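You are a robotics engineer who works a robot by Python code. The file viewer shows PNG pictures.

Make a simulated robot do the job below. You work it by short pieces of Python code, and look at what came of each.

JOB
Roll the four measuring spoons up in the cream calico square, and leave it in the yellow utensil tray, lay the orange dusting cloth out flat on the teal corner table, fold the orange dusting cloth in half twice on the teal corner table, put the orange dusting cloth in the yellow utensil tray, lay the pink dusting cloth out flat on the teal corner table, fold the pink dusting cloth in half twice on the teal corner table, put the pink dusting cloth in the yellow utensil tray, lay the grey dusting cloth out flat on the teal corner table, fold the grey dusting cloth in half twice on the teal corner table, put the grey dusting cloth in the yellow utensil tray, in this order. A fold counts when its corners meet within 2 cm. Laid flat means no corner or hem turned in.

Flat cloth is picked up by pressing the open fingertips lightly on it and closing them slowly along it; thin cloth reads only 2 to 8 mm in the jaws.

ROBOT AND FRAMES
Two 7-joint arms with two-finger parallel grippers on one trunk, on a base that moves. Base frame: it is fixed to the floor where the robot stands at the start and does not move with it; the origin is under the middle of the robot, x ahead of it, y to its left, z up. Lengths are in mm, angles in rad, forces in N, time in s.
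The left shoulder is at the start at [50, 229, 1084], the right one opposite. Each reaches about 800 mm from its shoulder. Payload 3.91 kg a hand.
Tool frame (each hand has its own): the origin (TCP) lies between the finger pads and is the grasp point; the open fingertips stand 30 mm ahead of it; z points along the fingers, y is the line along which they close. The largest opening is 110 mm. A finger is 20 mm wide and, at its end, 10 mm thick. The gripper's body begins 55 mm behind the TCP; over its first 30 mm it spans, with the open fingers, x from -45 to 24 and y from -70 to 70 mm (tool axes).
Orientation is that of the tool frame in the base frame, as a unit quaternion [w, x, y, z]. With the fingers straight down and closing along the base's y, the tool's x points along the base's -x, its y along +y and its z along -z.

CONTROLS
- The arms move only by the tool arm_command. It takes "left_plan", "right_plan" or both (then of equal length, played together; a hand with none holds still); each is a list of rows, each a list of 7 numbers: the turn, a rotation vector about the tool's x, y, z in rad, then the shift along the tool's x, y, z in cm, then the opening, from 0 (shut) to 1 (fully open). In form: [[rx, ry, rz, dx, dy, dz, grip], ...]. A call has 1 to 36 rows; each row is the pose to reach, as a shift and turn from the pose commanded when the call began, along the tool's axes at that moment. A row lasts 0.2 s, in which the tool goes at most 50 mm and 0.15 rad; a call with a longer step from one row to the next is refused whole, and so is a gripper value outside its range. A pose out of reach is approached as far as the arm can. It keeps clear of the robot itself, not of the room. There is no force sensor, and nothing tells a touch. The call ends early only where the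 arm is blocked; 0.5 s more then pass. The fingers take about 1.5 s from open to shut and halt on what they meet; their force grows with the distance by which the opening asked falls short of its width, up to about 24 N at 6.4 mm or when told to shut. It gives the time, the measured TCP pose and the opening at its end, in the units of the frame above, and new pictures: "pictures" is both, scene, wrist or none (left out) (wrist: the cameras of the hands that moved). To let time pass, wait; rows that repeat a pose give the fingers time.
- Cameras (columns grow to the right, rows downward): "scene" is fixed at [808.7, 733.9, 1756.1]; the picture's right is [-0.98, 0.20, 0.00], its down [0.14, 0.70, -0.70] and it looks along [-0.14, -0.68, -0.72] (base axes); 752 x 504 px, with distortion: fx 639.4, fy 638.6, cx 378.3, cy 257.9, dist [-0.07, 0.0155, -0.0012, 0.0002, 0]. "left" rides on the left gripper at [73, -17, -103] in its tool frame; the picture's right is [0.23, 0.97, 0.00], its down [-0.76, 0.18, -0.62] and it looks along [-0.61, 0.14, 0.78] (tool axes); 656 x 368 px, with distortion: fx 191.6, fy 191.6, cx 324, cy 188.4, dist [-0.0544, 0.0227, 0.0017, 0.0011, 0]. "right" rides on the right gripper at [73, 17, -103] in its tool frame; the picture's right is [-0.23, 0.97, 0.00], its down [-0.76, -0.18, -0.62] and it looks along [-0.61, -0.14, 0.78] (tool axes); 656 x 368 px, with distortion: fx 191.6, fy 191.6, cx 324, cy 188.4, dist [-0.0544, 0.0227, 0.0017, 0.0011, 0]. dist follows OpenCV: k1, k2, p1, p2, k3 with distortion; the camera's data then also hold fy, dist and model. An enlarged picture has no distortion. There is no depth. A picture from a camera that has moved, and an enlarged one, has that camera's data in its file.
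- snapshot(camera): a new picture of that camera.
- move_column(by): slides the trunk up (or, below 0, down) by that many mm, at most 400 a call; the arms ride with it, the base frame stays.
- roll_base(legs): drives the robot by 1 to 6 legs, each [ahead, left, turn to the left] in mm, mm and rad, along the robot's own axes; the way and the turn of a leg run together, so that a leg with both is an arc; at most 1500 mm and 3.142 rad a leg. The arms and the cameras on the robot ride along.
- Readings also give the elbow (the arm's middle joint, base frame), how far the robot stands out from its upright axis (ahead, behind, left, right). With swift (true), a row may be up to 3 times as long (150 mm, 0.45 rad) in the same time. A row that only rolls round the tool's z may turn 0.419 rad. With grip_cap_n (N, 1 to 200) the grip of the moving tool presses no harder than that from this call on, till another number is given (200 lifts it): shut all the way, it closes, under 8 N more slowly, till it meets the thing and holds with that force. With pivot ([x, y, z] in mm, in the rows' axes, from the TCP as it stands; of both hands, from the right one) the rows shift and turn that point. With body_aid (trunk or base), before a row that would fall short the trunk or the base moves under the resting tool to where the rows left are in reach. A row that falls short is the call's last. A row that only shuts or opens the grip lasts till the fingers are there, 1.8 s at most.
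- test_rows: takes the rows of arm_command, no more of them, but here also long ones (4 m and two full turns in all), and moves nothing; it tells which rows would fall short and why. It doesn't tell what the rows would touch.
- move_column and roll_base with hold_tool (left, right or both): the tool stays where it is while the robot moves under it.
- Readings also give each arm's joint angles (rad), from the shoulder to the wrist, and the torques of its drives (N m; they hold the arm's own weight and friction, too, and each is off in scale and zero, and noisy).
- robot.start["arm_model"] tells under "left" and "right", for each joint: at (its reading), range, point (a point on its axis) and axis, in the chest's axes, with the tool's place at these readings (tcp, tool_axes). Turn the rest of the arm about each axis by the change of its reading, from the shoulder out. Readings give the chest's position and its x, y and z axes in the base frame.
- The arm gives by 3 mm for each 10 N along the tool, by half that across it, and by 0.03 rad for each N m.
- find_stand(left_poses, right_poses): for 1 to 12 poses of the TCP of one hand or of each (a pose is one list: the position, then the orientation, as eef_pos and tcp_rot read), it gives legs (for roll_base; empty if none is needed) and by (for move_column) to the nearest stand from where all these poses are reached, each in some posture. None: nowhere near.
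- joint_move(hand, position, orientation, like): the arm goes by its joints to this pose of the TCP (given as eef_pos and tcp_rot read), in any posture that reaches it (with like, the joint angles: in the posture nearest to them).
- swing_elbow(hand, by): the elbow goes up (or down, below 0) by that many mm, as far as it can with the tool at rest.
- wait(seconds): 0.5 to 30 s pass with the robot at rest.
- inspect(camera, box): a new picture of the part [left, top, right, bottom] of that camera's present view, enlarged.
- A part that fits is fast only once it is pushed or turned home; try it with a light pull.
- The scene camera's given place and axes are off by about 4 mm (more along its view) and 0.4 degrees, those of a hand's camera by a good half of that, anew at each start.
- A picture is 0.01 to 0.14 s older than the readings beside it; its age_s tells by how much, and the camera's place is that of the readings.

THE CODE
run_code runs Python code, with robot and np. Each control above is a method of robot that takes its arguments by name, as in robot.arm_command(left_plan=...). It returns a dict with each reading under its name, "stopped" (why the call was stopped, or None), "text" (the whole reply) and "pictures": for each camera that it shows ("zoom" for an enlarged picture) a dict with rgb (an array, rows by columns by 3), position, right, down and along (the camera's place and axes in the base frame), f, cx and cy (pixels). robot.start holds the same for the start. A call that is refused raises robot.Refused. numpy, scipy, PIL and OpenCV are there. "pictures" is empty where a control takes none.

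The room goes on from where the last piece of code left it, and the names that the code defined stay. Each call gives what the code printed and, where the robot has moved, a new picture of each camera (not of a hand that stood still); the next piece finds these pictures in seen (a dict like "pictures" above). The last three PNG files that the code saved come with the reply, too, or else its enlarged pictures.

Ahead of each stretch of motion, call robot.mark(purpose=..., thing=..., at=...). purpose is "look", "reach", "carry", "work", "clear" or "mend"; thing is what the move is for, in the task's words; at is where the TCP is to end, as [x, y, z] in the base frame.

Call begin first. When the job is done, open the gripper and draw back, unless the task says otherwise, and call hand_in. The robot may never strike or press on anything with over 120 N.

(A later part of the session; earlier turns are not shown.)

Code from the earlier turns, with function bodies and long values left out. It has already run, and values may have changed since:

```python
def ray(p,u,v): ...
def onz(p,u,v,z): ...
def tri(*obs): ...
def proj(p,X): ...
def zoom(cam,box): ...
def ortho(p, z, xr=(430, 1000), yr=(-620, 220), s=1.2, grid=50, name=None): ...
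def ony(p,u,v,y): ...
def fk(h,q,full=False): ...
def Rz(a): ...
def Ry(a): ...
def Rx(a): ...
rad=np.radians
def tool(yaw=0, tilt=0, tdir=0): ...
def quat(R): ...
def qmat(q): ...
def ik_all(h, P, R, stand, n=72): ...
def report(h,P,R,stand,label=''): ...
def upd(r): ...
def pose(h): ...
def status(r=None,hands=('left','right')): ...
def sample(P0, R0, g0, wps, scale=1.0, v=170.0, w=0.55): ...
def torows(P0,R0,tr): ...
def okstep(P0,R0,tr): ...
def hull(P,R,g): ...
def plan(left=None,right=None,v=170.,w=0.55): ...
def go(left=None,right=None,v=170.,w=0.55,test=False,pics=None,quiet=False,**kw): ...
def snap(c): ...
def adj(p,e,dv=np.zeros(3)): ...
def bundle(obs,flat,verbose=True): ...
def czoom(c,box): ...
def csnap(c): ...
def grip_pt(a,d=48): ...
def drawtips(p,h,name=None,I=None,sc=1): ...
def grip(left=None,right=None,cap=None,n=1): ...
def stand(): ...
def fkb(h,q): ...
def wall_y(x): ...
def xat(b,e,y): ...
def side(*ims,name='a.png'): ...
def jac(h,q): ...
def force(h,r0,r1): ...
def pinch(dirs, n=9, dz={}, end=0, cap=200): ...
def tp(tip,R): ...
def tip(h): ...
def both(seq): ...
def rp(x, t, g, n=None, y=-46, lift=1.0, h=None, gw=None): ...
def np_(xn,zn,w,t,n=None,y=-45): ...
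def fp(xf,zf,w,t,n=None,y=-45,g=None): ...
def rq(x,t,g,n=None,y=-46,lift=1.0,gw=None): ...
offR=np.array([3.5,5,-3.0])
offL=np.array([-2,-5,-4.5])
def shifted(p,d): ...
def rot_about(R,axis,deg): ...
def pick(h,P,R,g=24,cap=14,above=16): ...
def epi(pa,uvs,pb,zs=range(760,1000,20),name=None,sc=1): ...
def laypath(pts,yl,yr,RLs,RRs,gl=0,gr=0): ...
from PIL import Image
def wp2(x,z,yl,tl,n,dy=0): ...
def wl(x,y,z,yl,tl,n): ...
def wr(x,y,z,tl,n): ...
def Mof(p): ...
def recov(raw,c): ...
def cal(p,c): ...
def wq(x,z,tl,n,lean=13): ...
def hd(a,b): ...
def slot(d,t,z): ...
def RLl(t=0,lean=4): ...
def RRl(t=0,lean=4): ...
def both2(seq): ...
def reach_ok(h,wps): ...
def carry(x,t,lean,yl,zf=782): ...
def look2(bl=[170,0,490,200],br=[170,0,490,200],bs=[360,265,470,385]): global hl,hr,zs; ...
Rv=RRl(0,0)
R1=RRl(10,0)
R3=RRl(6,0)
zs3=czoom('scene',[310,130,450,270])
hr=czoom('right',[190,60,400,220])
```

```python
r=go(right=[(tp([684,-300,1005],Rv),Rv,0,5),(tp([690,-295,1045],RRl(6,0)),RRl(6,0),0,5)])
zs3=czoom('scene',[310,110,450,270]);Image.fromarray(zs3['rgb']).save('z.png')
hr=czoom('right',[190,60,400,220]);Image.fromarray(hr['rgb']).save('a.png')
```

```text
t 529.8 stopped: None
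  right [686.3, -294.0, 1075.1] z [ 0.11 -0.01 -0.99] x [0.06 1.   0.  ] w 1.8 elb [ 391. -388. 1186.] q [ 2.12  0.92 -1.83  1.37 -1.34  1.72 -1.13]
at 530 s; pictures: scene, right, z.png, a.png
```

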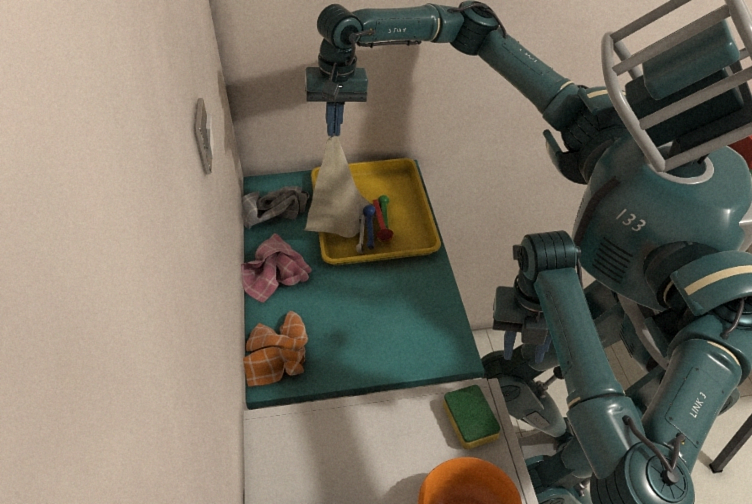

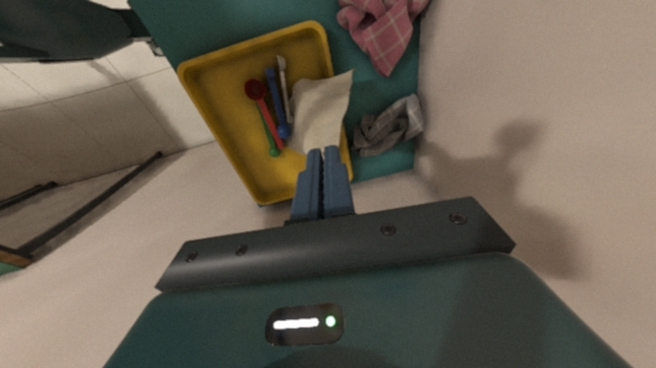

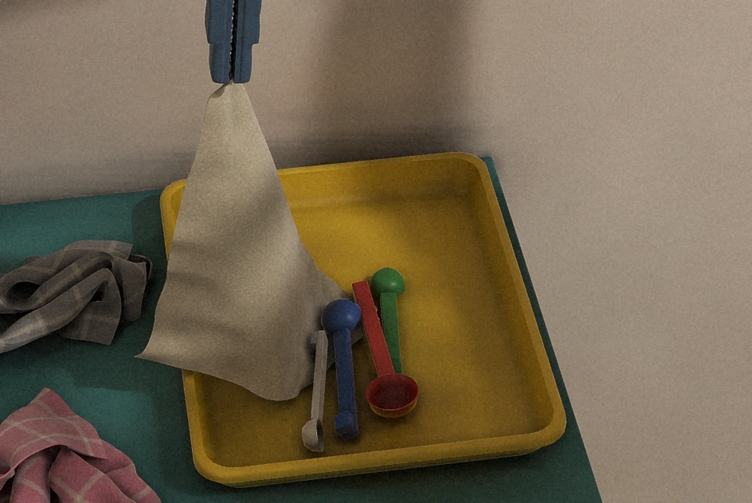

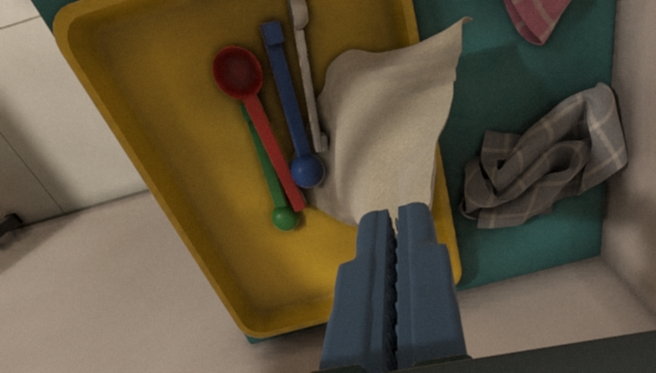

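```python
Rh=tool(-110,14,0)
Rr=[(tp([700,-290,1085],RRl(10,0)),RRl(10,0),0,4),(tp([695,-265,1135],RRl(16,0)),RRl(16,0),0,5),(tp([650,-130,1125],Rh),Rh,0,6),(tp([630,-70,1110],Rh),Rh,0,5)]
L=[([480,220,985],tool(70),34,8),([545,190,950],tool(95,62,-80),30,12)]
robot.mark(purpose='mend',thing='cream calico square',at=[625,-70,1140])
r=go(right=Rr,left=L)
zs=czoom('scene',[320,150,480,350]);Image.fromarray(zs['rgb']).save('z.png')
zl=czoom('left',[160,0,480,200]);zr=czoom('right',[250,50,420,210]);side(zl['rgb'],zr['rgb'],name='a.png')
```

```text
t 535.1 stopped: None
  left [546.0, 191.6, 950.5] z [ 0.16 -0.87 -0.47] x [-0.01 -0.48  0.88] w 29.4 elb [ 344.  603. 1040.] q [ 1.02  1.31 -1.15  2.33 -1.16  0.61 -0.77]
  right [623.1, -70.5, 1138.9] z [ 0.23  0.   -0.97] x [0.33 0.94 0.08] w 1.8 elb [ 418. -316. 1258.] q [ 2.3   0.61 -1.74  1.7  -1.15  1.63 -0.2 ]
at 536 s; pictures: scene, right, left, z.png, a.png
```

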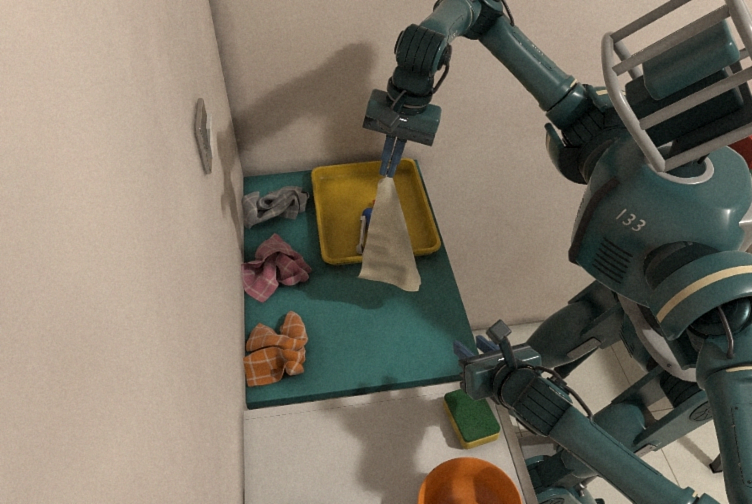

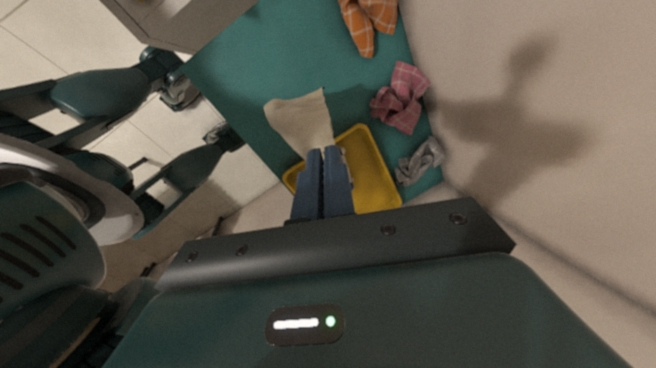

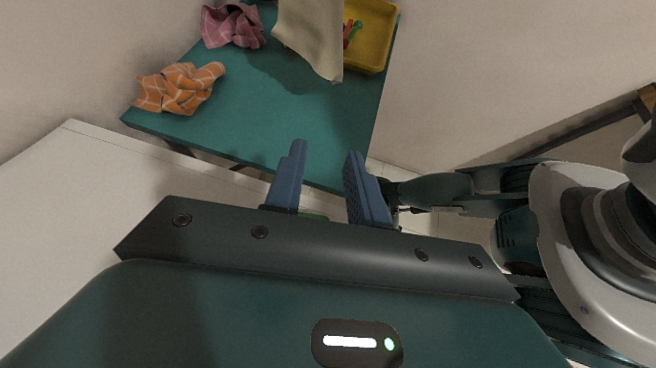

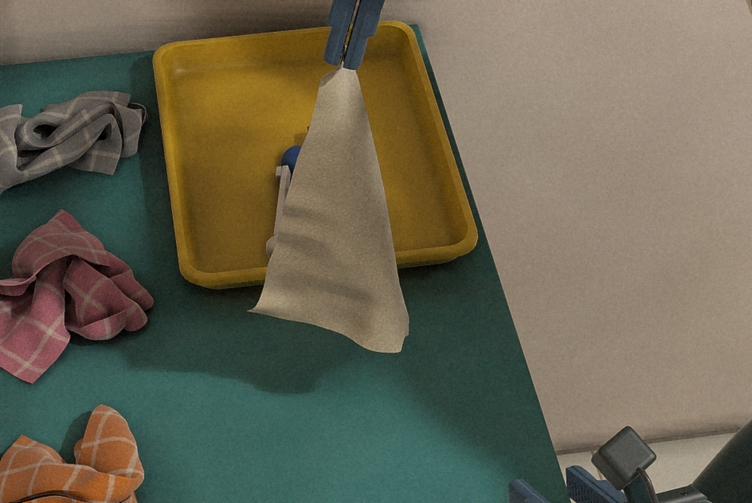

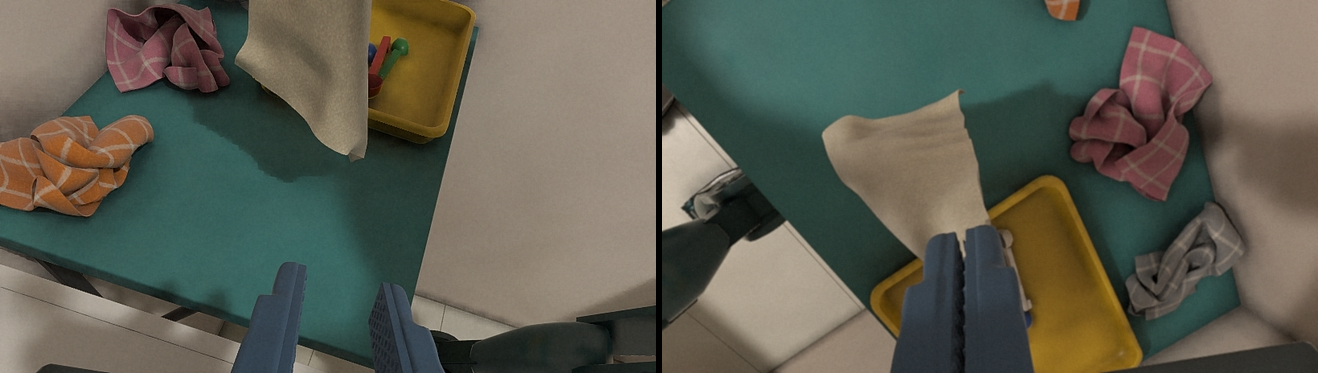

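```python
c,e=tri((zs,247,311),(shifted(zl,-offL),235,63),(shifted(zr,-offR),299,90));print(c,e)
c2,e2=tri((zs,402,351),(shifted(zl,-offL),356,160),(shifted(zr,-offR),162,133));print(c2,e2)
Tc=tip('right')-offR;print(Tc)
Rh2=tool(-32,14,0);T2=np.array([630,-95,1125.])
cp=T2-offR+Rz(rad(78))@(c-Tc);print('pred',cp)
RLg=tool(95,80,-85)
robot.mark(purpose='mend',thing='cream calico square',at=[float(v) for v in cp+offL])
r=go(right=[(tp(T2,Rh2),Rh2,0,10)],left=[(cp+offL+[0,0,8]-105*RLg[:,2],RLg,34,10)])
r=upd(robot.wait(seconds=0.6))
zs=czoom('scene',[340,210,440,320]);Image.fromarray(zs['rgb']).save('z.png')
zl=czoom('left',[220,20,440,180]);zr=czoom('right',[220,50,400,210]);side(zl['rgb'],zr['rgb'],name='a.png')
```

```text
[691.53267622 -67.57842809 882.76352864] [10.7, 1.0, 10.0]
[578.29198013 -32.70056564 852.83037165] [12.5, 8.3, 5.3]
[ 626.57558751  -75.49484032 1112.72224902]
pred [632.26191851 -34.81646488 898.04127962]
t 539.5 stopped: None
  left [621.0, 62.2, 919.7] z [ 0.09 -0.98 -0.17] x [ 0.01 -0.17  0.98] w 33.6 elb [442. 501. 937.] q [ 0.87  0.74 -1.13  1.89 -1.03  0.5  -1.05]
  right [623.1, -95.0, 1153.9] z [ 0.25 -0.   -0.97] x [-0.82  0.53 -0.21] w 1.8 elb [ 421. -332. 1237.] q [ 2.22  0.67 -1.6   1.68 -1.23  1.75 -1.58]
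at 541 s; pictures: scene, right, left, z.png, a.png
```

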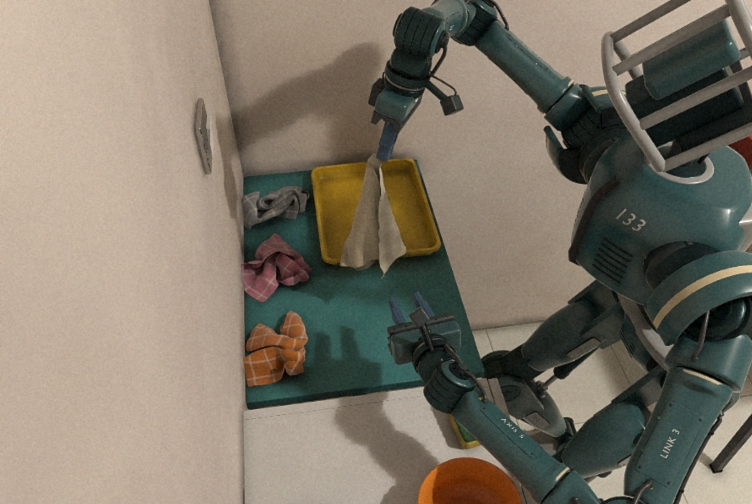

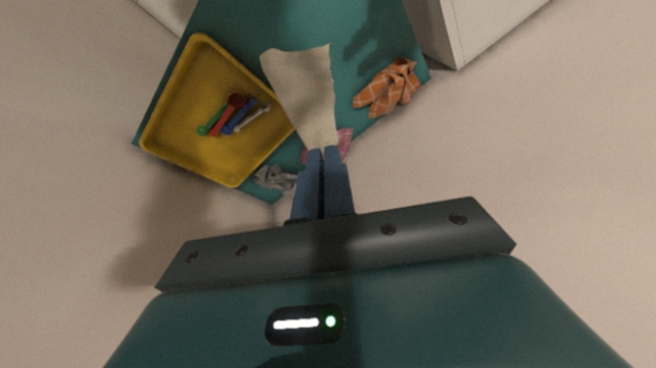

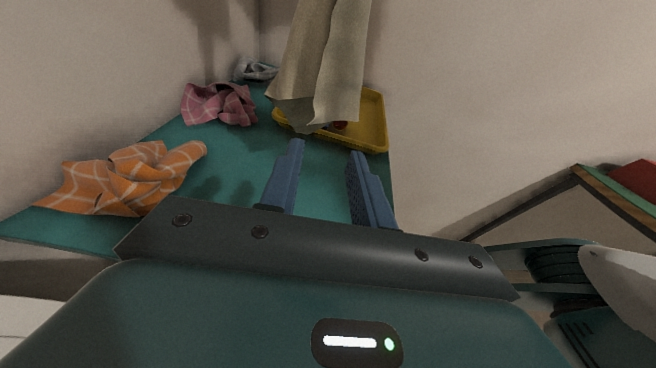

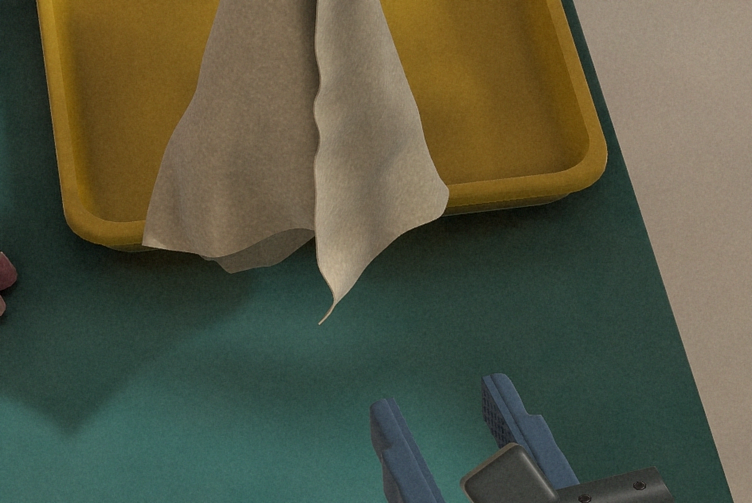

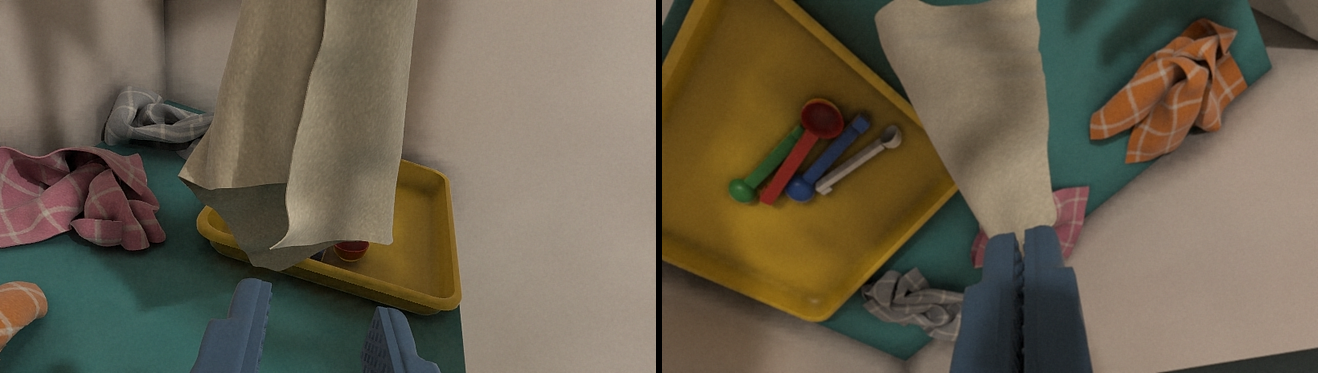

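```python
c,e=tri((zs,319,324),(shifted(zl,-offL),271,246));print(c,e)
c1,e=tri((zs,335,302),(shifted(zl,-offL),289,229));print(c1,e)
c2,e=tri((zs,446,212),(shifted(zl,-offL),391,242));print(c2,e)
print(tip('left')-offL)
for uv in [(317,260),(318,150)]: print([ (z,proj(shifted(zl,-offL),onz(zs,*uv,z)[None])[0].round().tolist(),onz(zs,*uv,z)[:2].round().tolist()) for z in (900,915,930,945,960)])
```

```text
[651.99783748 -33.79533136 897.82965753] [2.5, 2.5]
[645.26405004 -33.69319901 909.13653901] [2.6, 2.6]
[587.00431368 -88.96088759 890.80591868] [1.6, 1.6]
[625.55283896  37.76538983 918.89550794]
[(900, [284.0, 217.0], [648.0, -64.0]), (915, [279.0, 200.0], [651.0, -50.0]), (930, [273.0, 178.0], [654.0, -36.0]), (945, [266.0, 151.0], [657.0, -22.0]), (960, [256.0, 117.0], [660.0, -9.0])]
[(900, [321.0, 178.0], [635.0, -127.0]), (915, [319.0, 161.0], [638.0, -112.0]), (930, [317.0, 141.0], [641.0, -97.0]), (945, [315.0, 116.0], [644.0, -82.0]), (960, [312.0, 86.0], [647.0, -66.0])]
at 541 s; pictures: none, as the robot has not moved
```

```python
RLg=tool(77,80,-103)
Tg=np.array([639,-54,905.])+offL
robot.mark(purpose='mend',thing='cream calico square',at=[float(v) for v in tp(Tg,RLg)])
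r=go(left=[(tp(Tg-42*RLg[:,2],RLg),RLg,34,5),(tp(Tg,RLg),RLg,30,4)],grip_cap_n=200)
grip(left=0,cap=8)
zl=czoom('left',[240,50,420,200]);Image.fromarray(zl['rgb']).save('a.png')
```

```text
t 543.6 stopped: None
  left [642.9, -30.0, 905.5] z [-0.22 -0.96 -0.17] x [-0.04 -0.17  0.98] w 30.6 elb [497. 386. 919.] q [ 0.96  0.33 -1.11  1.41 -0.92  0.89 -1.29]
widths 1.8 1.8 None
at 546 s; pictures: scene, left, a.png
```

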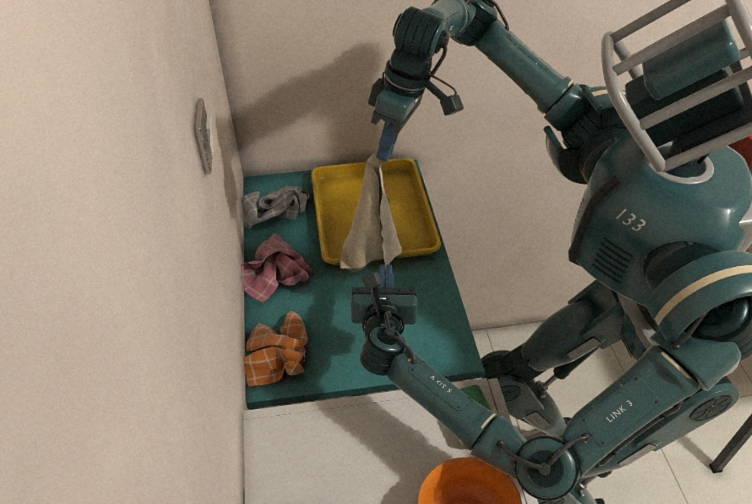

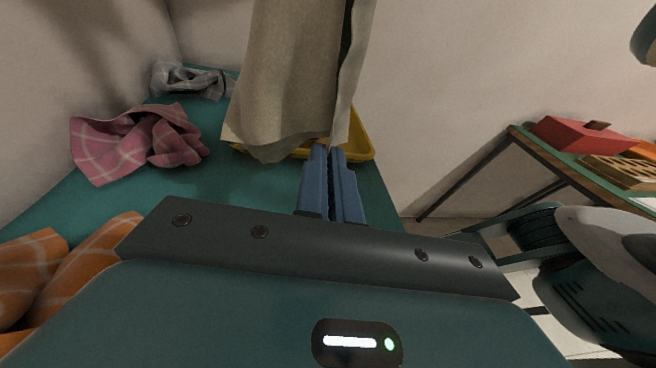

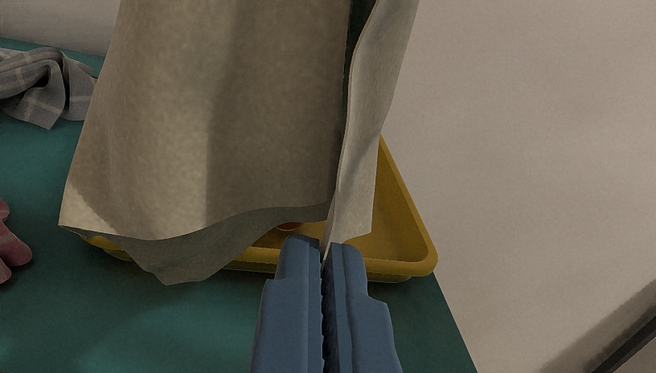

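```python
def wq2(x,z,tl,n,lean=13,yl=66,yr=-140):
    yy=-(x-750)*0.057
    RL=rot_about(tool(87,lean,-93),[0,1,0],-tl);RR=rot_about(tool(-3,6,87),[0,1,0],-tl)
    return (tp([x+3,yl+yy,z-1.5],RL),RL,0,n),(tp([x-2,yr+yy,z],RR),RR,0,n)
Lm=tool(84,52,-96);Rm=tool(-16,12,20)
W=[((tp([630,10,965],Lm),Lm,0,5),(tp([622,-122,1105],Rm),Rm,0,5)),wq2(590,1062,4,5)]
robot.mark(purpose='mend',thing='cream calico square',at=[750,66,802])
r=go(left=[a for a,b in W],right=[b for a,b in W])
zs=czoom('scene',[350,150,490,350]);Image.fromarray(zs['rgb']).save('z.png')
zl=czoom('left',[200,0,460,190]);zr=czoom('right',[240,30,560,230]);side(zl['rgb'],zr['rgb'],name='a.png')
W=[wq2(510,1062,0,3),wq2(455,1030,-4,4),wq2(452,935,-8,4),wq2(490,850,-10,4),wq2(590,812,-10,4),wq2(690,790,-8,5),wq2(745,773,-3,5)]
go(left=[a for a,b in W],right=[b for a,b in W],test=True)
```

```text
t 548.8 stopped: None
  left [590.6, 81.8, 1090.1] z [ 0.06 -0.23 -0.97] x [-0.07 -0.97  0.22] w 1.8 elb [ 516.  409. 1201.] q [ 1.97  0.42 -1.44  1.72 -1.18  1.56 -0.22]
  right [586.1, -134.5, 1091.8] z [ 0.08  0.11 -0.99] x [-1.    0.05 -0.07] w 1.6 elb [ 401. -382. 1183.] q [ 2.05  0.89 -1.53  1.86 -1.15  1.74 -2.1 ]
left rows 29 min tip z 769 body z 840 max x 830 y 2..166
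right rows 29 min tip z 771 body z 848 max x 799 y -228..-61
every row is in reach
at 550 s; pictures: scene, right, left, z.png, a.png
```

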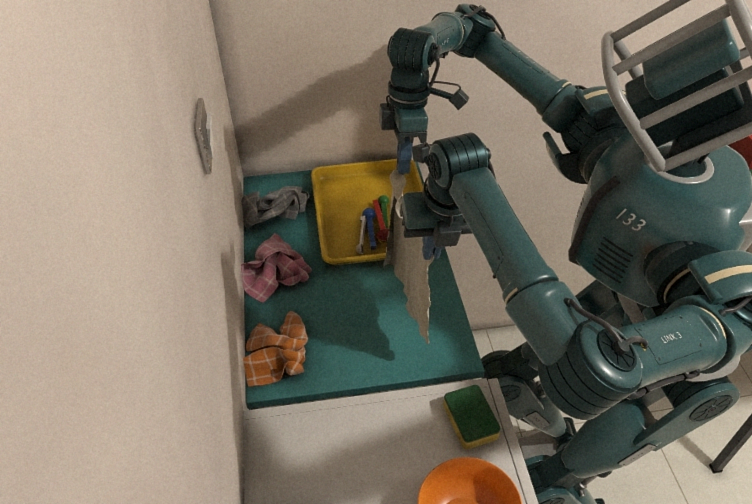

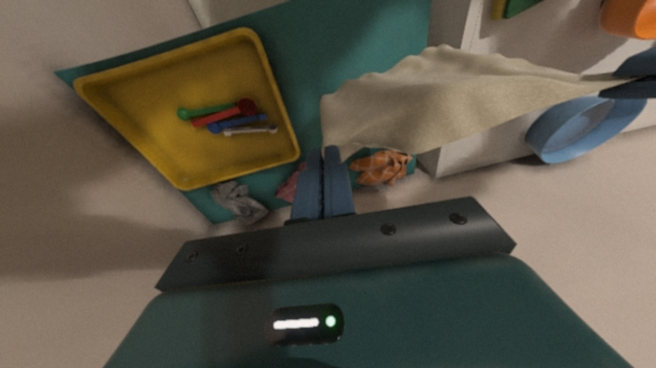

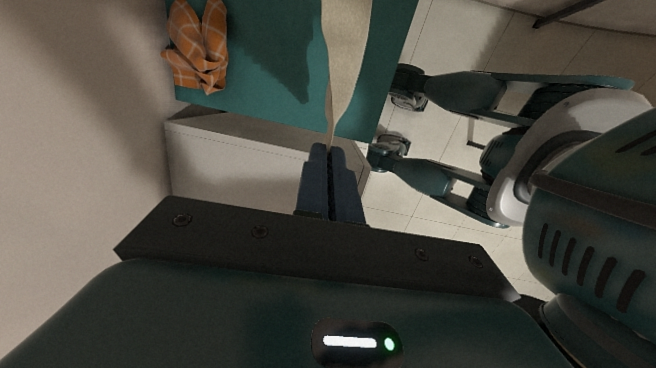

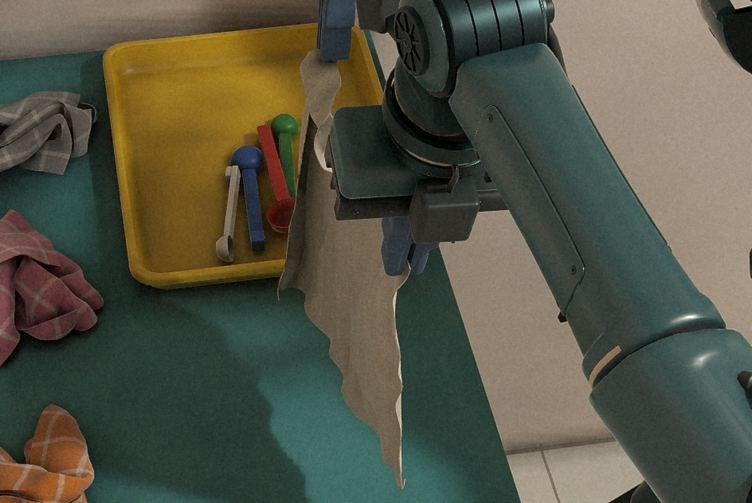

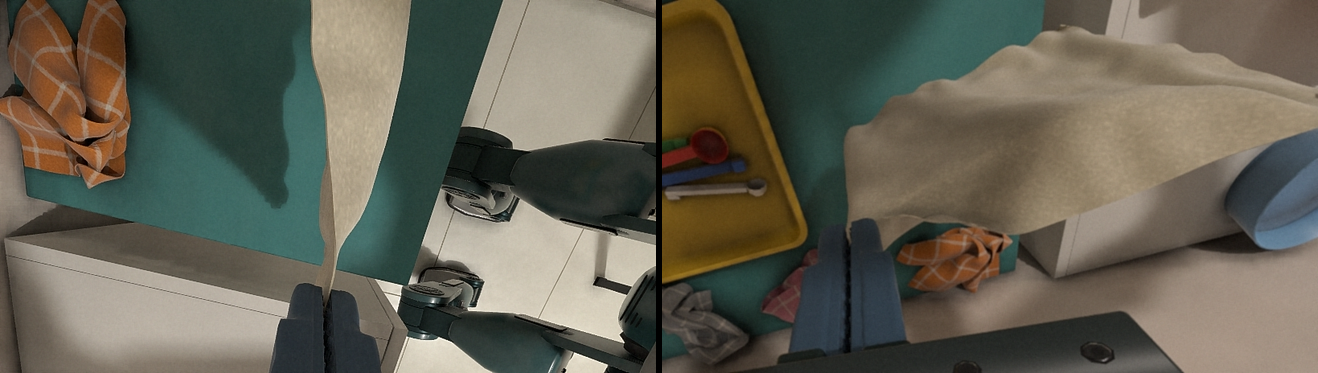

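```python
W=[wq2(510,1062,0,3,yr=-143),wq2(455,1030,-4,4,yr=-143),wq2(452,935,-8,4,yr=-143),wq2(490,850,-10,4,yr=-143),wq2(590,812,-10,4,yr=-143),wq2(680,792,-12,5,yr=-143),wq2(730,775,-14,5,yr=-143)]
r=go(left=[a for a,b in W],right=[b for a,b in W])
pl=csnap('left');pr=csnap('right');zs=czoom('scene',[300,240,480,400])
side(ortho(pl,765,(420,820),(-220,160),1.2),ortho(pr,766,(420,820),(-220,160),1.2),ortho(zs,768,(420,820),(-220,160),1.2),name='b.png')
```

```text
t 556.7 stopped: None
  left [739.7, 74.3, 801.9] z [-0.24 -0.22 -0.94] x [ 0.01 -0.97  0.23] w 1.8 elb [ 551.  296. 1037.] q [ 1.42  0.06 -1.68  0.72 -1.24  1.43 -0.93]
  right [733.8, -144.7, 804.6] z [-0.23  0.11 -0.97] x [-0.97  0.05  0.24] w 1.6 elb [ 507. -274. 1058.] q [ 1.5   0.45 -1.79  0.94 -1.28  1.5  -2.66]
at 557 s; pictures: scene, right, left, b.png
```

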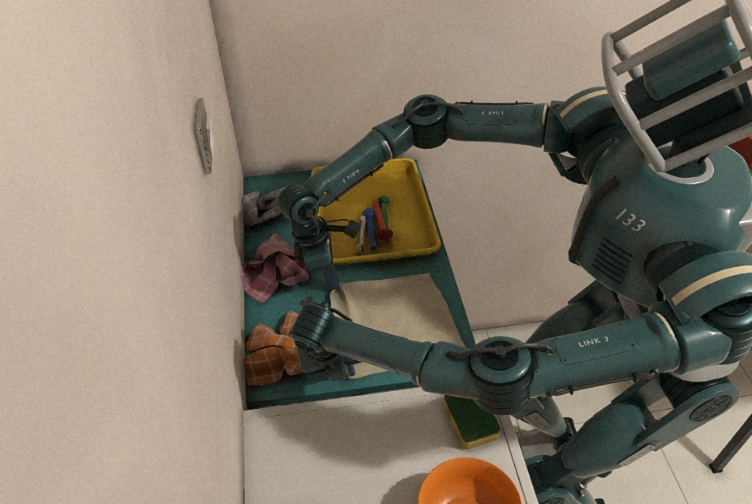

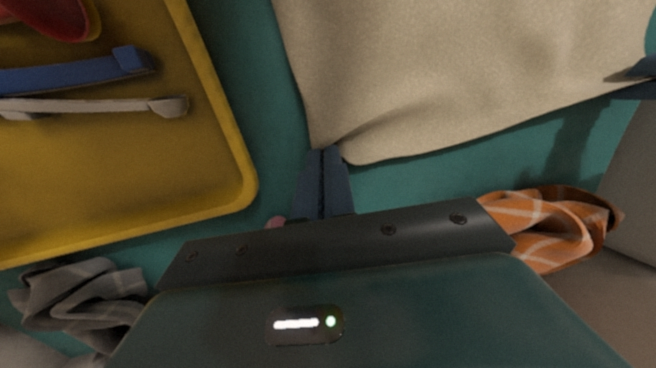

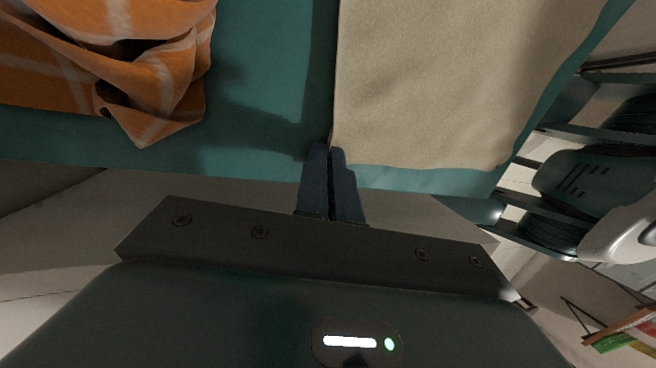

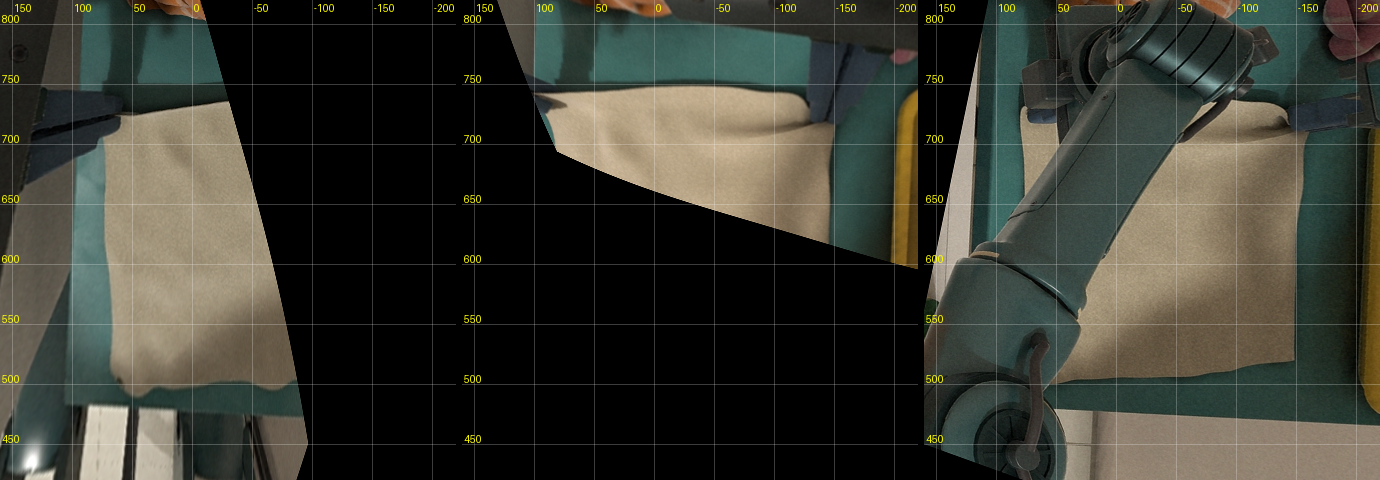

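```python
RLn=pose('left')[1];RRn=pose('right')[1];TLn=tip('left');TRn=tip('right')
robot.mark(purpose='clear',thing='cream calico square',at=[738,-145,835])
L=[(tp(TLn+[2,0,-2],RLn),RLn,20,3),(tp(TLn+[10,8,12],RLn),RLn,28,2),(tp(TLn+[10,14,50],RLn),RLn,30,3),([640,150,920],tool(78),36,5),([480,220,985],tool(70),36,6)]
Rr=[(tp(TRn+[2,0,-4],RRn),RRn,22,3),(tp(TRn+[8,-2,10],RRn),RRn,28,2),([735,-150,850],tool(-15),30,3),([680,-230,875],tool(-55),34,5),([622,-315,866],tool(-93),44,6)]
r=go(left=L,right=Rr,grip_cap_n=200)
zs=czoom('scene',[300,240,480,400])
ortho(zs,768,(440,820),(-220,160),1.6,name='b.png')
H=czoom('right',[200,20,460,215]);Image.fromarray(H['rgb']).save('a.png')
ortho(H,778,(540,700),(-440,-200),3.5,grid=10,name='z.png')
```

```text
t 562.5 stopped: None
  left [481.8, 220.6, 985.3] z [-0. -0. -1.] x [-0.34 -0.94  0.  ] w 36.1 elb [ 458.  521. 1169.] q [ 1.97  0.84 -1.61  2.36 -1.2   1.56 -0.36]
  right [622.3, -315.2, 866.0] z [-0. -0. -1.] x [ 0.05  1.   -0.  ] w 43.9 elb [ 349. -430. 1106.] q [ 1.78  1.17 -1.92  1.7  -1.51  1.4  -1.05]
at 563 s; pictures: scene, right, left, b.png, a.png, z.png
```

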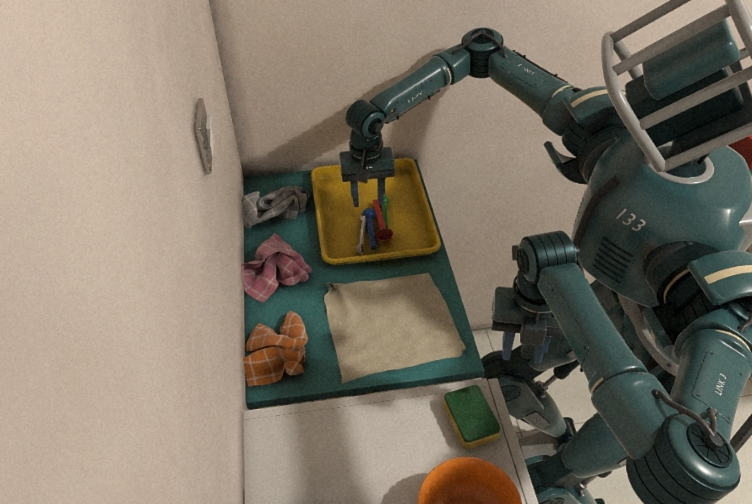

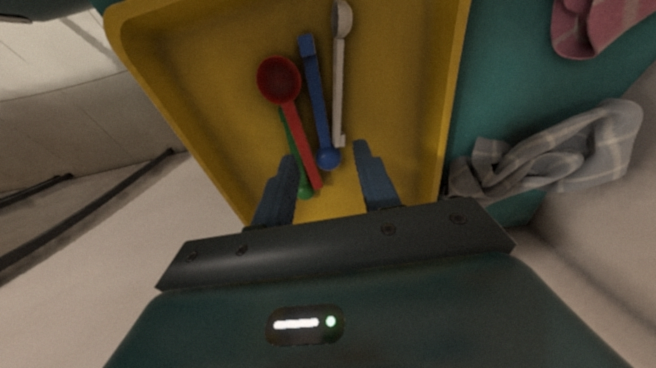

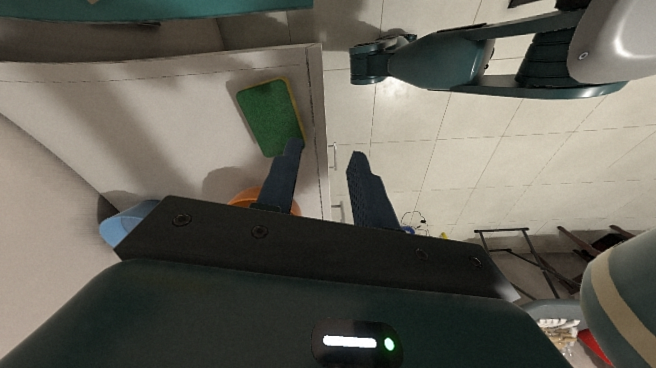

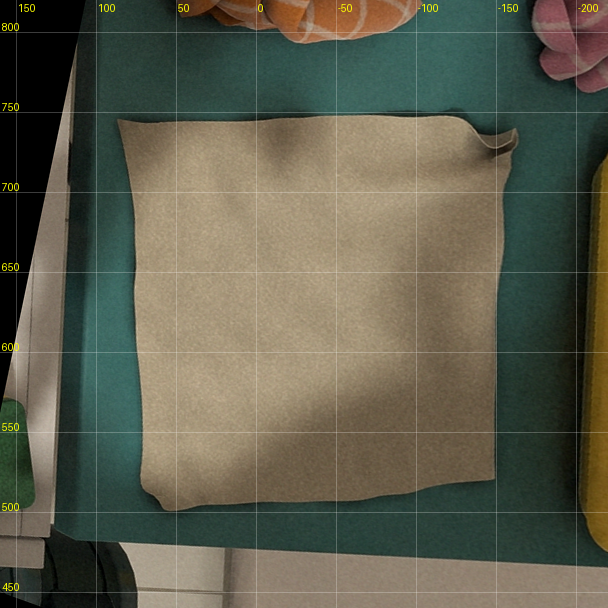

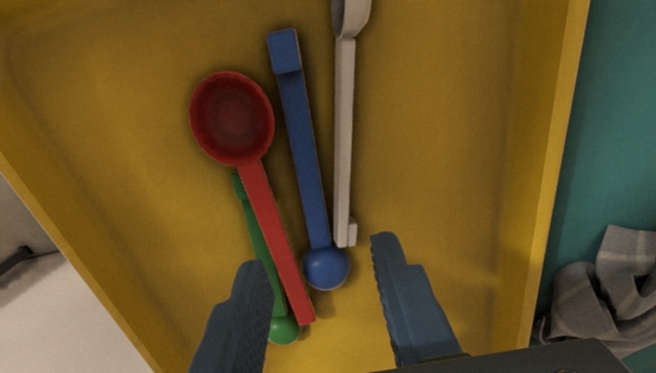

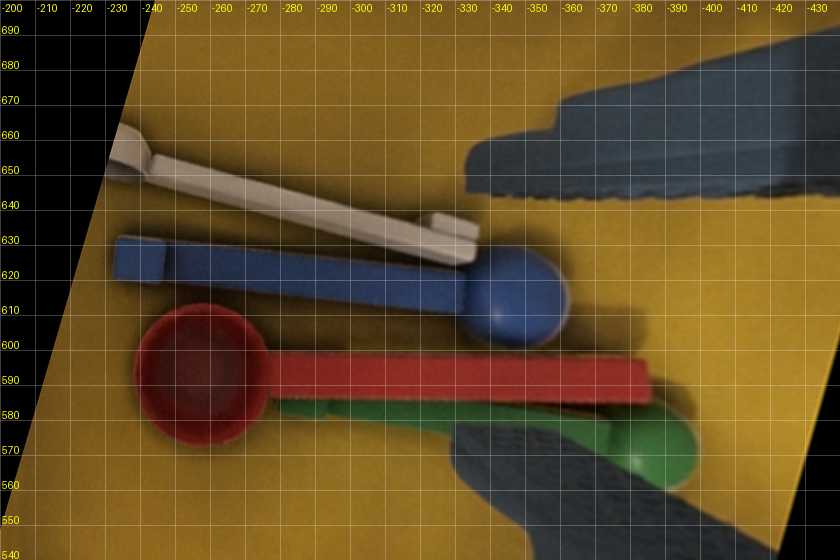

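```python
rb,re=onz(H,232,118,785),onz(H,303,321,785);print('red',rb.round(1),re.round(1),hd(rb,re))
b1,b2=onz(H,290,78,772.5),onz(H,320,243,772.5);print('blue',b1.round(1),b2.round(1),hd(b1,b2),onz(H,282,32,781).round(1),onz(H,326,268,775).round(1))
w1,w2=onz(H,346,42,785),onz(H,342,243,779);print('white',w1.round(1),w2.round(1),hd(w1,w2))
u=(re-rb)/np.linalg.norm(re-rb);gp=rb+45*u;gp[2]=808;yw=hd(rb,re)[0]-180;print(gp,yw)
robot.mark(purpose='reach',thing='red measuring spoon',at=[float(v) for v in gp])
r=go(right=[(gp+[3,0,32],tool(yw),24,4)],quiet=True)
ok=pick('right',gp,tool(yw),g=20,cap=14,above=14)
if ok:
    Rs=tool(-90);P=np.array([623,-30,0.])+offR;P[2]=806
    robot.mark(purpose='carry',thing='red measuring spoon',at=[float(v) for v in P])
    r=go(right=[(gp+[0,4,44],tool(yw),0,3),([615,-150,866],Rs,0,4),(P+[0,-6,26],Rs,0,4),(P,Rs,0,4)])
    H=czoom('right',[200,20,450,200]);Image.fromarray(H['rgb']).save('a.png')
```

```text
red [ 595.7 -255.8  785. ] [ 590.9 -377.3  785. ] (np.float64(87.8), np.float64(121.6))
blue [ 625.  -249.6  772.5] [ 615.6 -332.3  772.5] (np.float64(83.5), np.float64(83.3)) [ 627.6 -233.5  781. ] [ 614.8 -348.5  775. ]
white [ 652.  -243.9  785. ] [ 628.8 -332.8  779. ] (np.float64(75.4), np.float64(92.1))
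[ 593.89489983 -300.80648213  808.        ] -92.2
widths 36.1 11.5 None
t 570.0 stopped: None
  right [627.3, -25.9, 804.2] z [-0. -0. -1.] x [ 0.  1. -0.] w 11.3 elb [ 504. -282. 1091.] q [ 1.62  0.47 -1.92  1.72 -1.58  1.24 -0.37]
at 570 s; pictures: scene, right, a.png
```

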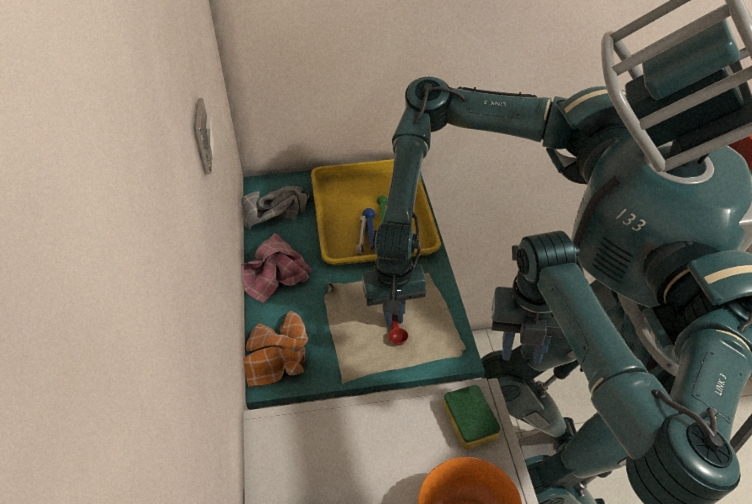

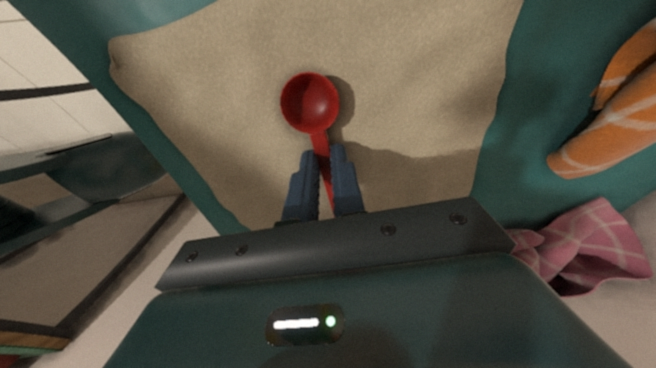

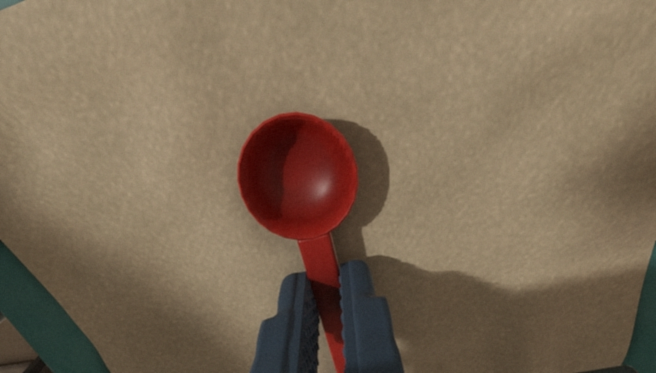

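```python
robot.mark(purpose='clear',thing='red measuring spoon',at=[627,-28,845])
r=go(right=[([627,-25.5,806],Rs,22,3),([627,-25.5,806.5],Rs,22,1),([627,-28,848],Rs,22,3)],quiet=True)
Rb=tool(-96.5)
robot.mark(purpose='reach',thing='blue measuring spoon',at=[621,-277,798])
r=go(right=[([624,-160,866],Rb,17,4),([621,-270,848],Rb,16,4),([620.7,-277,822],Rb,16,3)])
H=czoom('right',[220,40,430,200]);Image.fromarray(H['rgb']).save('a.png');ortho(H,773,(580,680),(-360,-210),5,grid=10,name='b.png')
zs=czoom('scene',[365,275,445,360]);ortho(zs,785,(530,660),(-130,80),3,grid=10,name='z.png')
```

```text
t 574.4 stopped: None
  right [621.4, -277.9, 822.7] z [ 0. -0. -1.] x [ 0.11  0.99 -0.  ] w 16.1 elb [ 370. -420. 1097.] q [ 1.7   1.1  -1.97  1.74 -1.56  1.28 -0.87]
at 574 s; pictures: scene, right, a.png, b.png, z.png
```

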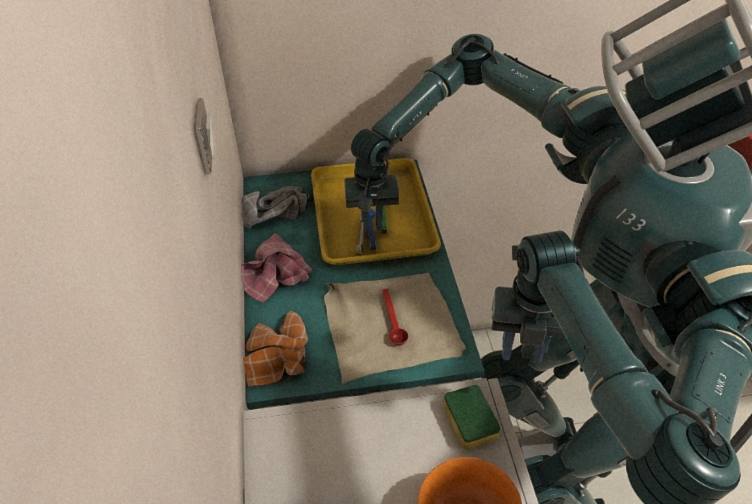

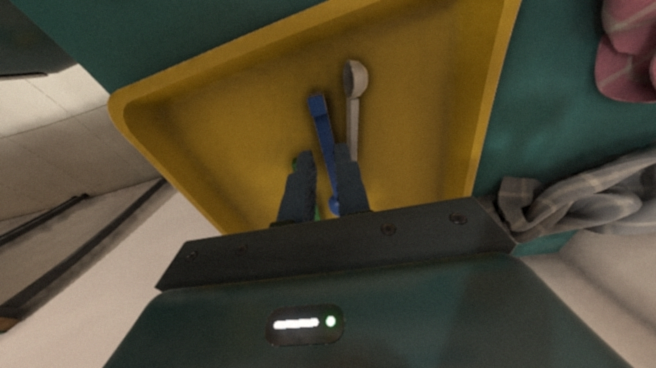

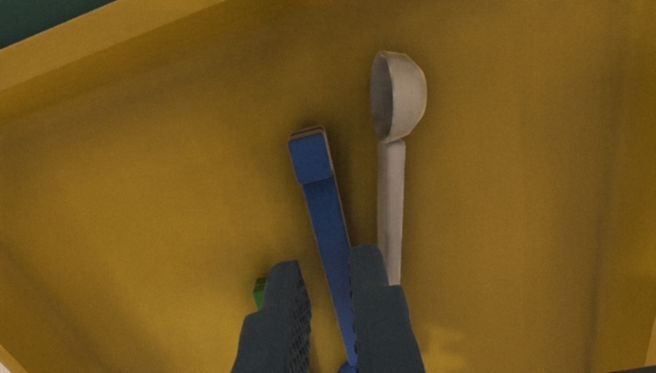

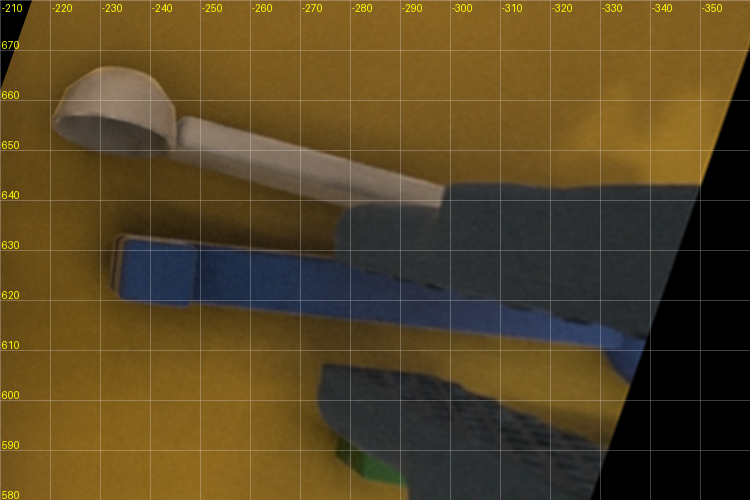

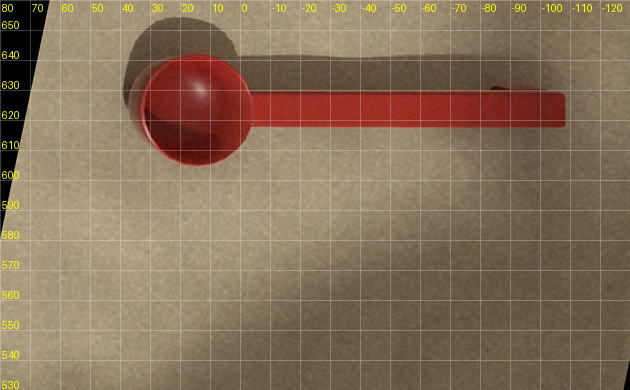

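```python
gp=np.array([622,-274,797.8])
ok=pick('right',gp,Rb,g=16,cap=14,above=14)
if ok:
    P=np.array([599,-17,0.])+offR;P[2]=796.8
    robot.mark(purpose='carry',thing='blue measuring spoon',at=[float(v) for v in P])
    r=go(right=[(gp+[0,2,50],Rb,0,4),([612,-140,862],Rs,0,4),(P+[0,-5,46],Rs,0,4),(P+[0,0,22],Rs,0,3)])
    H=czoom('right',[200,20,450,200]);Image.fromarray(H['rgb']).save('a.png');ortho(H,785,(570,660),(-100,60),4,grid=10,name='b.png')
```

```text
pick: not at depth [ 622.2 -273.2  803.5]
at 576 s; pictures: scene, right
```

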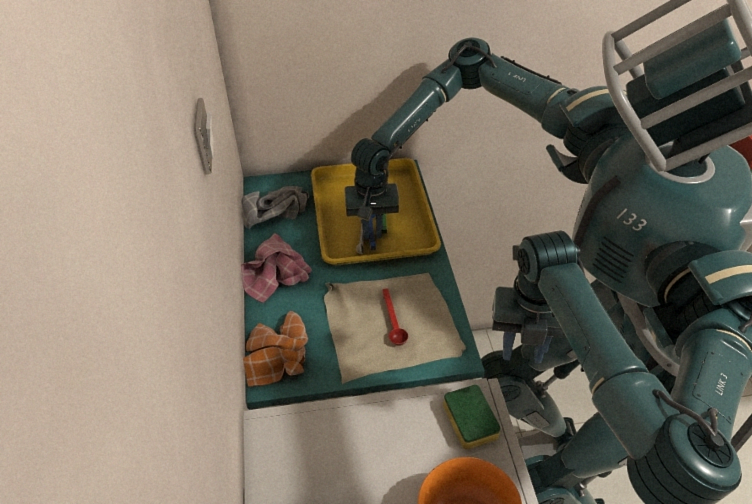

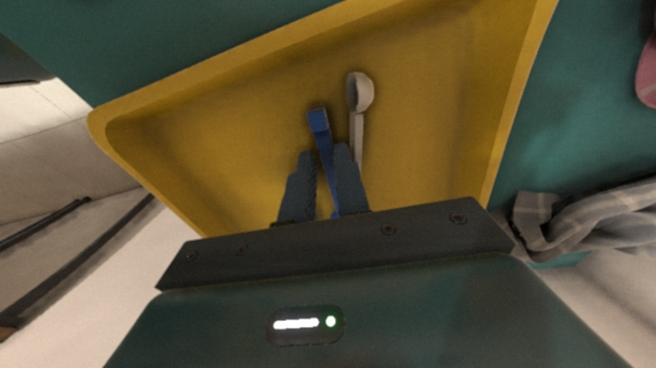

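```python
H=czoom('right',[280,90,390,190]);Image.fromarray(H['rgb']).save('a.png');ortho(H,773,(590,660),(-310,-220),8,grid=5,name='b.png');status()
```

```text
t 575.8 stopped: None
  left [481.3, 220.7, 985.7] z [ 0. -0. -1.] x [-0.34 -0.94  0.  ] w 36.1 elb [ 458.  521. 1170.] q [ 1.96  0.84 -1.61  2.36 -1.2   1.56 -0.36]
  right [622.2, -273.2, 803.5] z [-0. -0. -1.] x [ 0.12  0.99 -0.  ] w 15.6 elb [ 377. -416. 1091.] q [ 1.66  1.08 -1.97  1.72 -1.58  1.24 -0.86]
at 576 s; pictures: a.png, b.png
```

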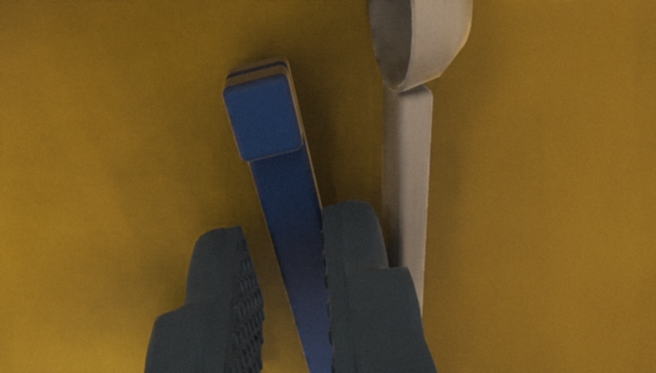

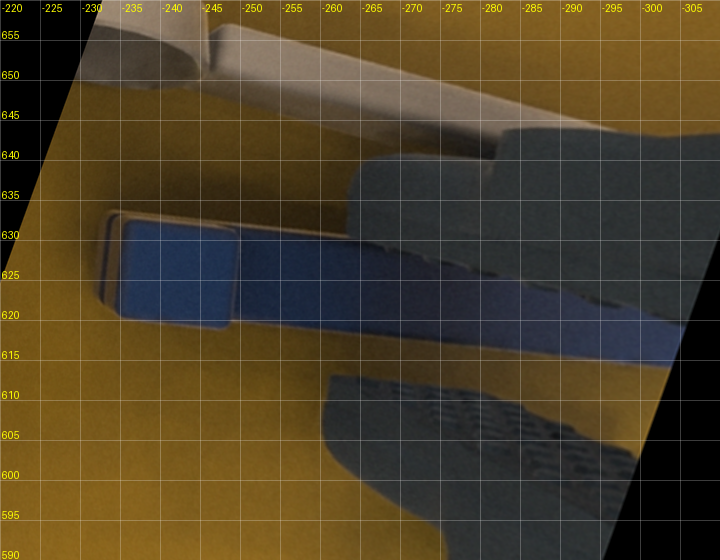

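```python
robot.mark(purpose='mend',thing='blue measuring spoon',at=[624,-272,798])
gp=np.array([624.2,-271.5,798.2])
r=go(right=[([623.5,-272,809],Rb,16,2),([624.2,-271.5,806],Rb,16,2),(gp,Rb,16,3)])
if abs(pose('right')[0][2]-798.2)<2:
    grip(right=0,cap=14)
    P=np.array([599,-15,0.])+offR;P[2]=797.5
    robot.mark(purpose='carry',thing='blue measuring spoon',at=[float(v) for v in P])
    r=go(right=[(gp+[0,2,50],Rb,0,4),([612,-140,862],Rs,0,4),(P+[0,-5,46],Rs,0,4),(P+[0,0,24],Rs,0,3)])
    H=czoom('right',[200,20,450,200]);Image.fromarray(H['rgb']).save('a.png');ortho(H,785,(570,660),(-100,60),4,grid=10,name='b.png')
```

```text
t 577.4 stopped: None
  right [624.3, -271.6, 802.9] z [ 0. -0. -1.] x [ 0.12  0.99 -0.  ] w 15.4 elb [ 380. -415. 1090.] q [ 1.65  1.07 -1.97  1.72 -1.58  1.24 -0.85]
at 577 s; pictures: scene
```

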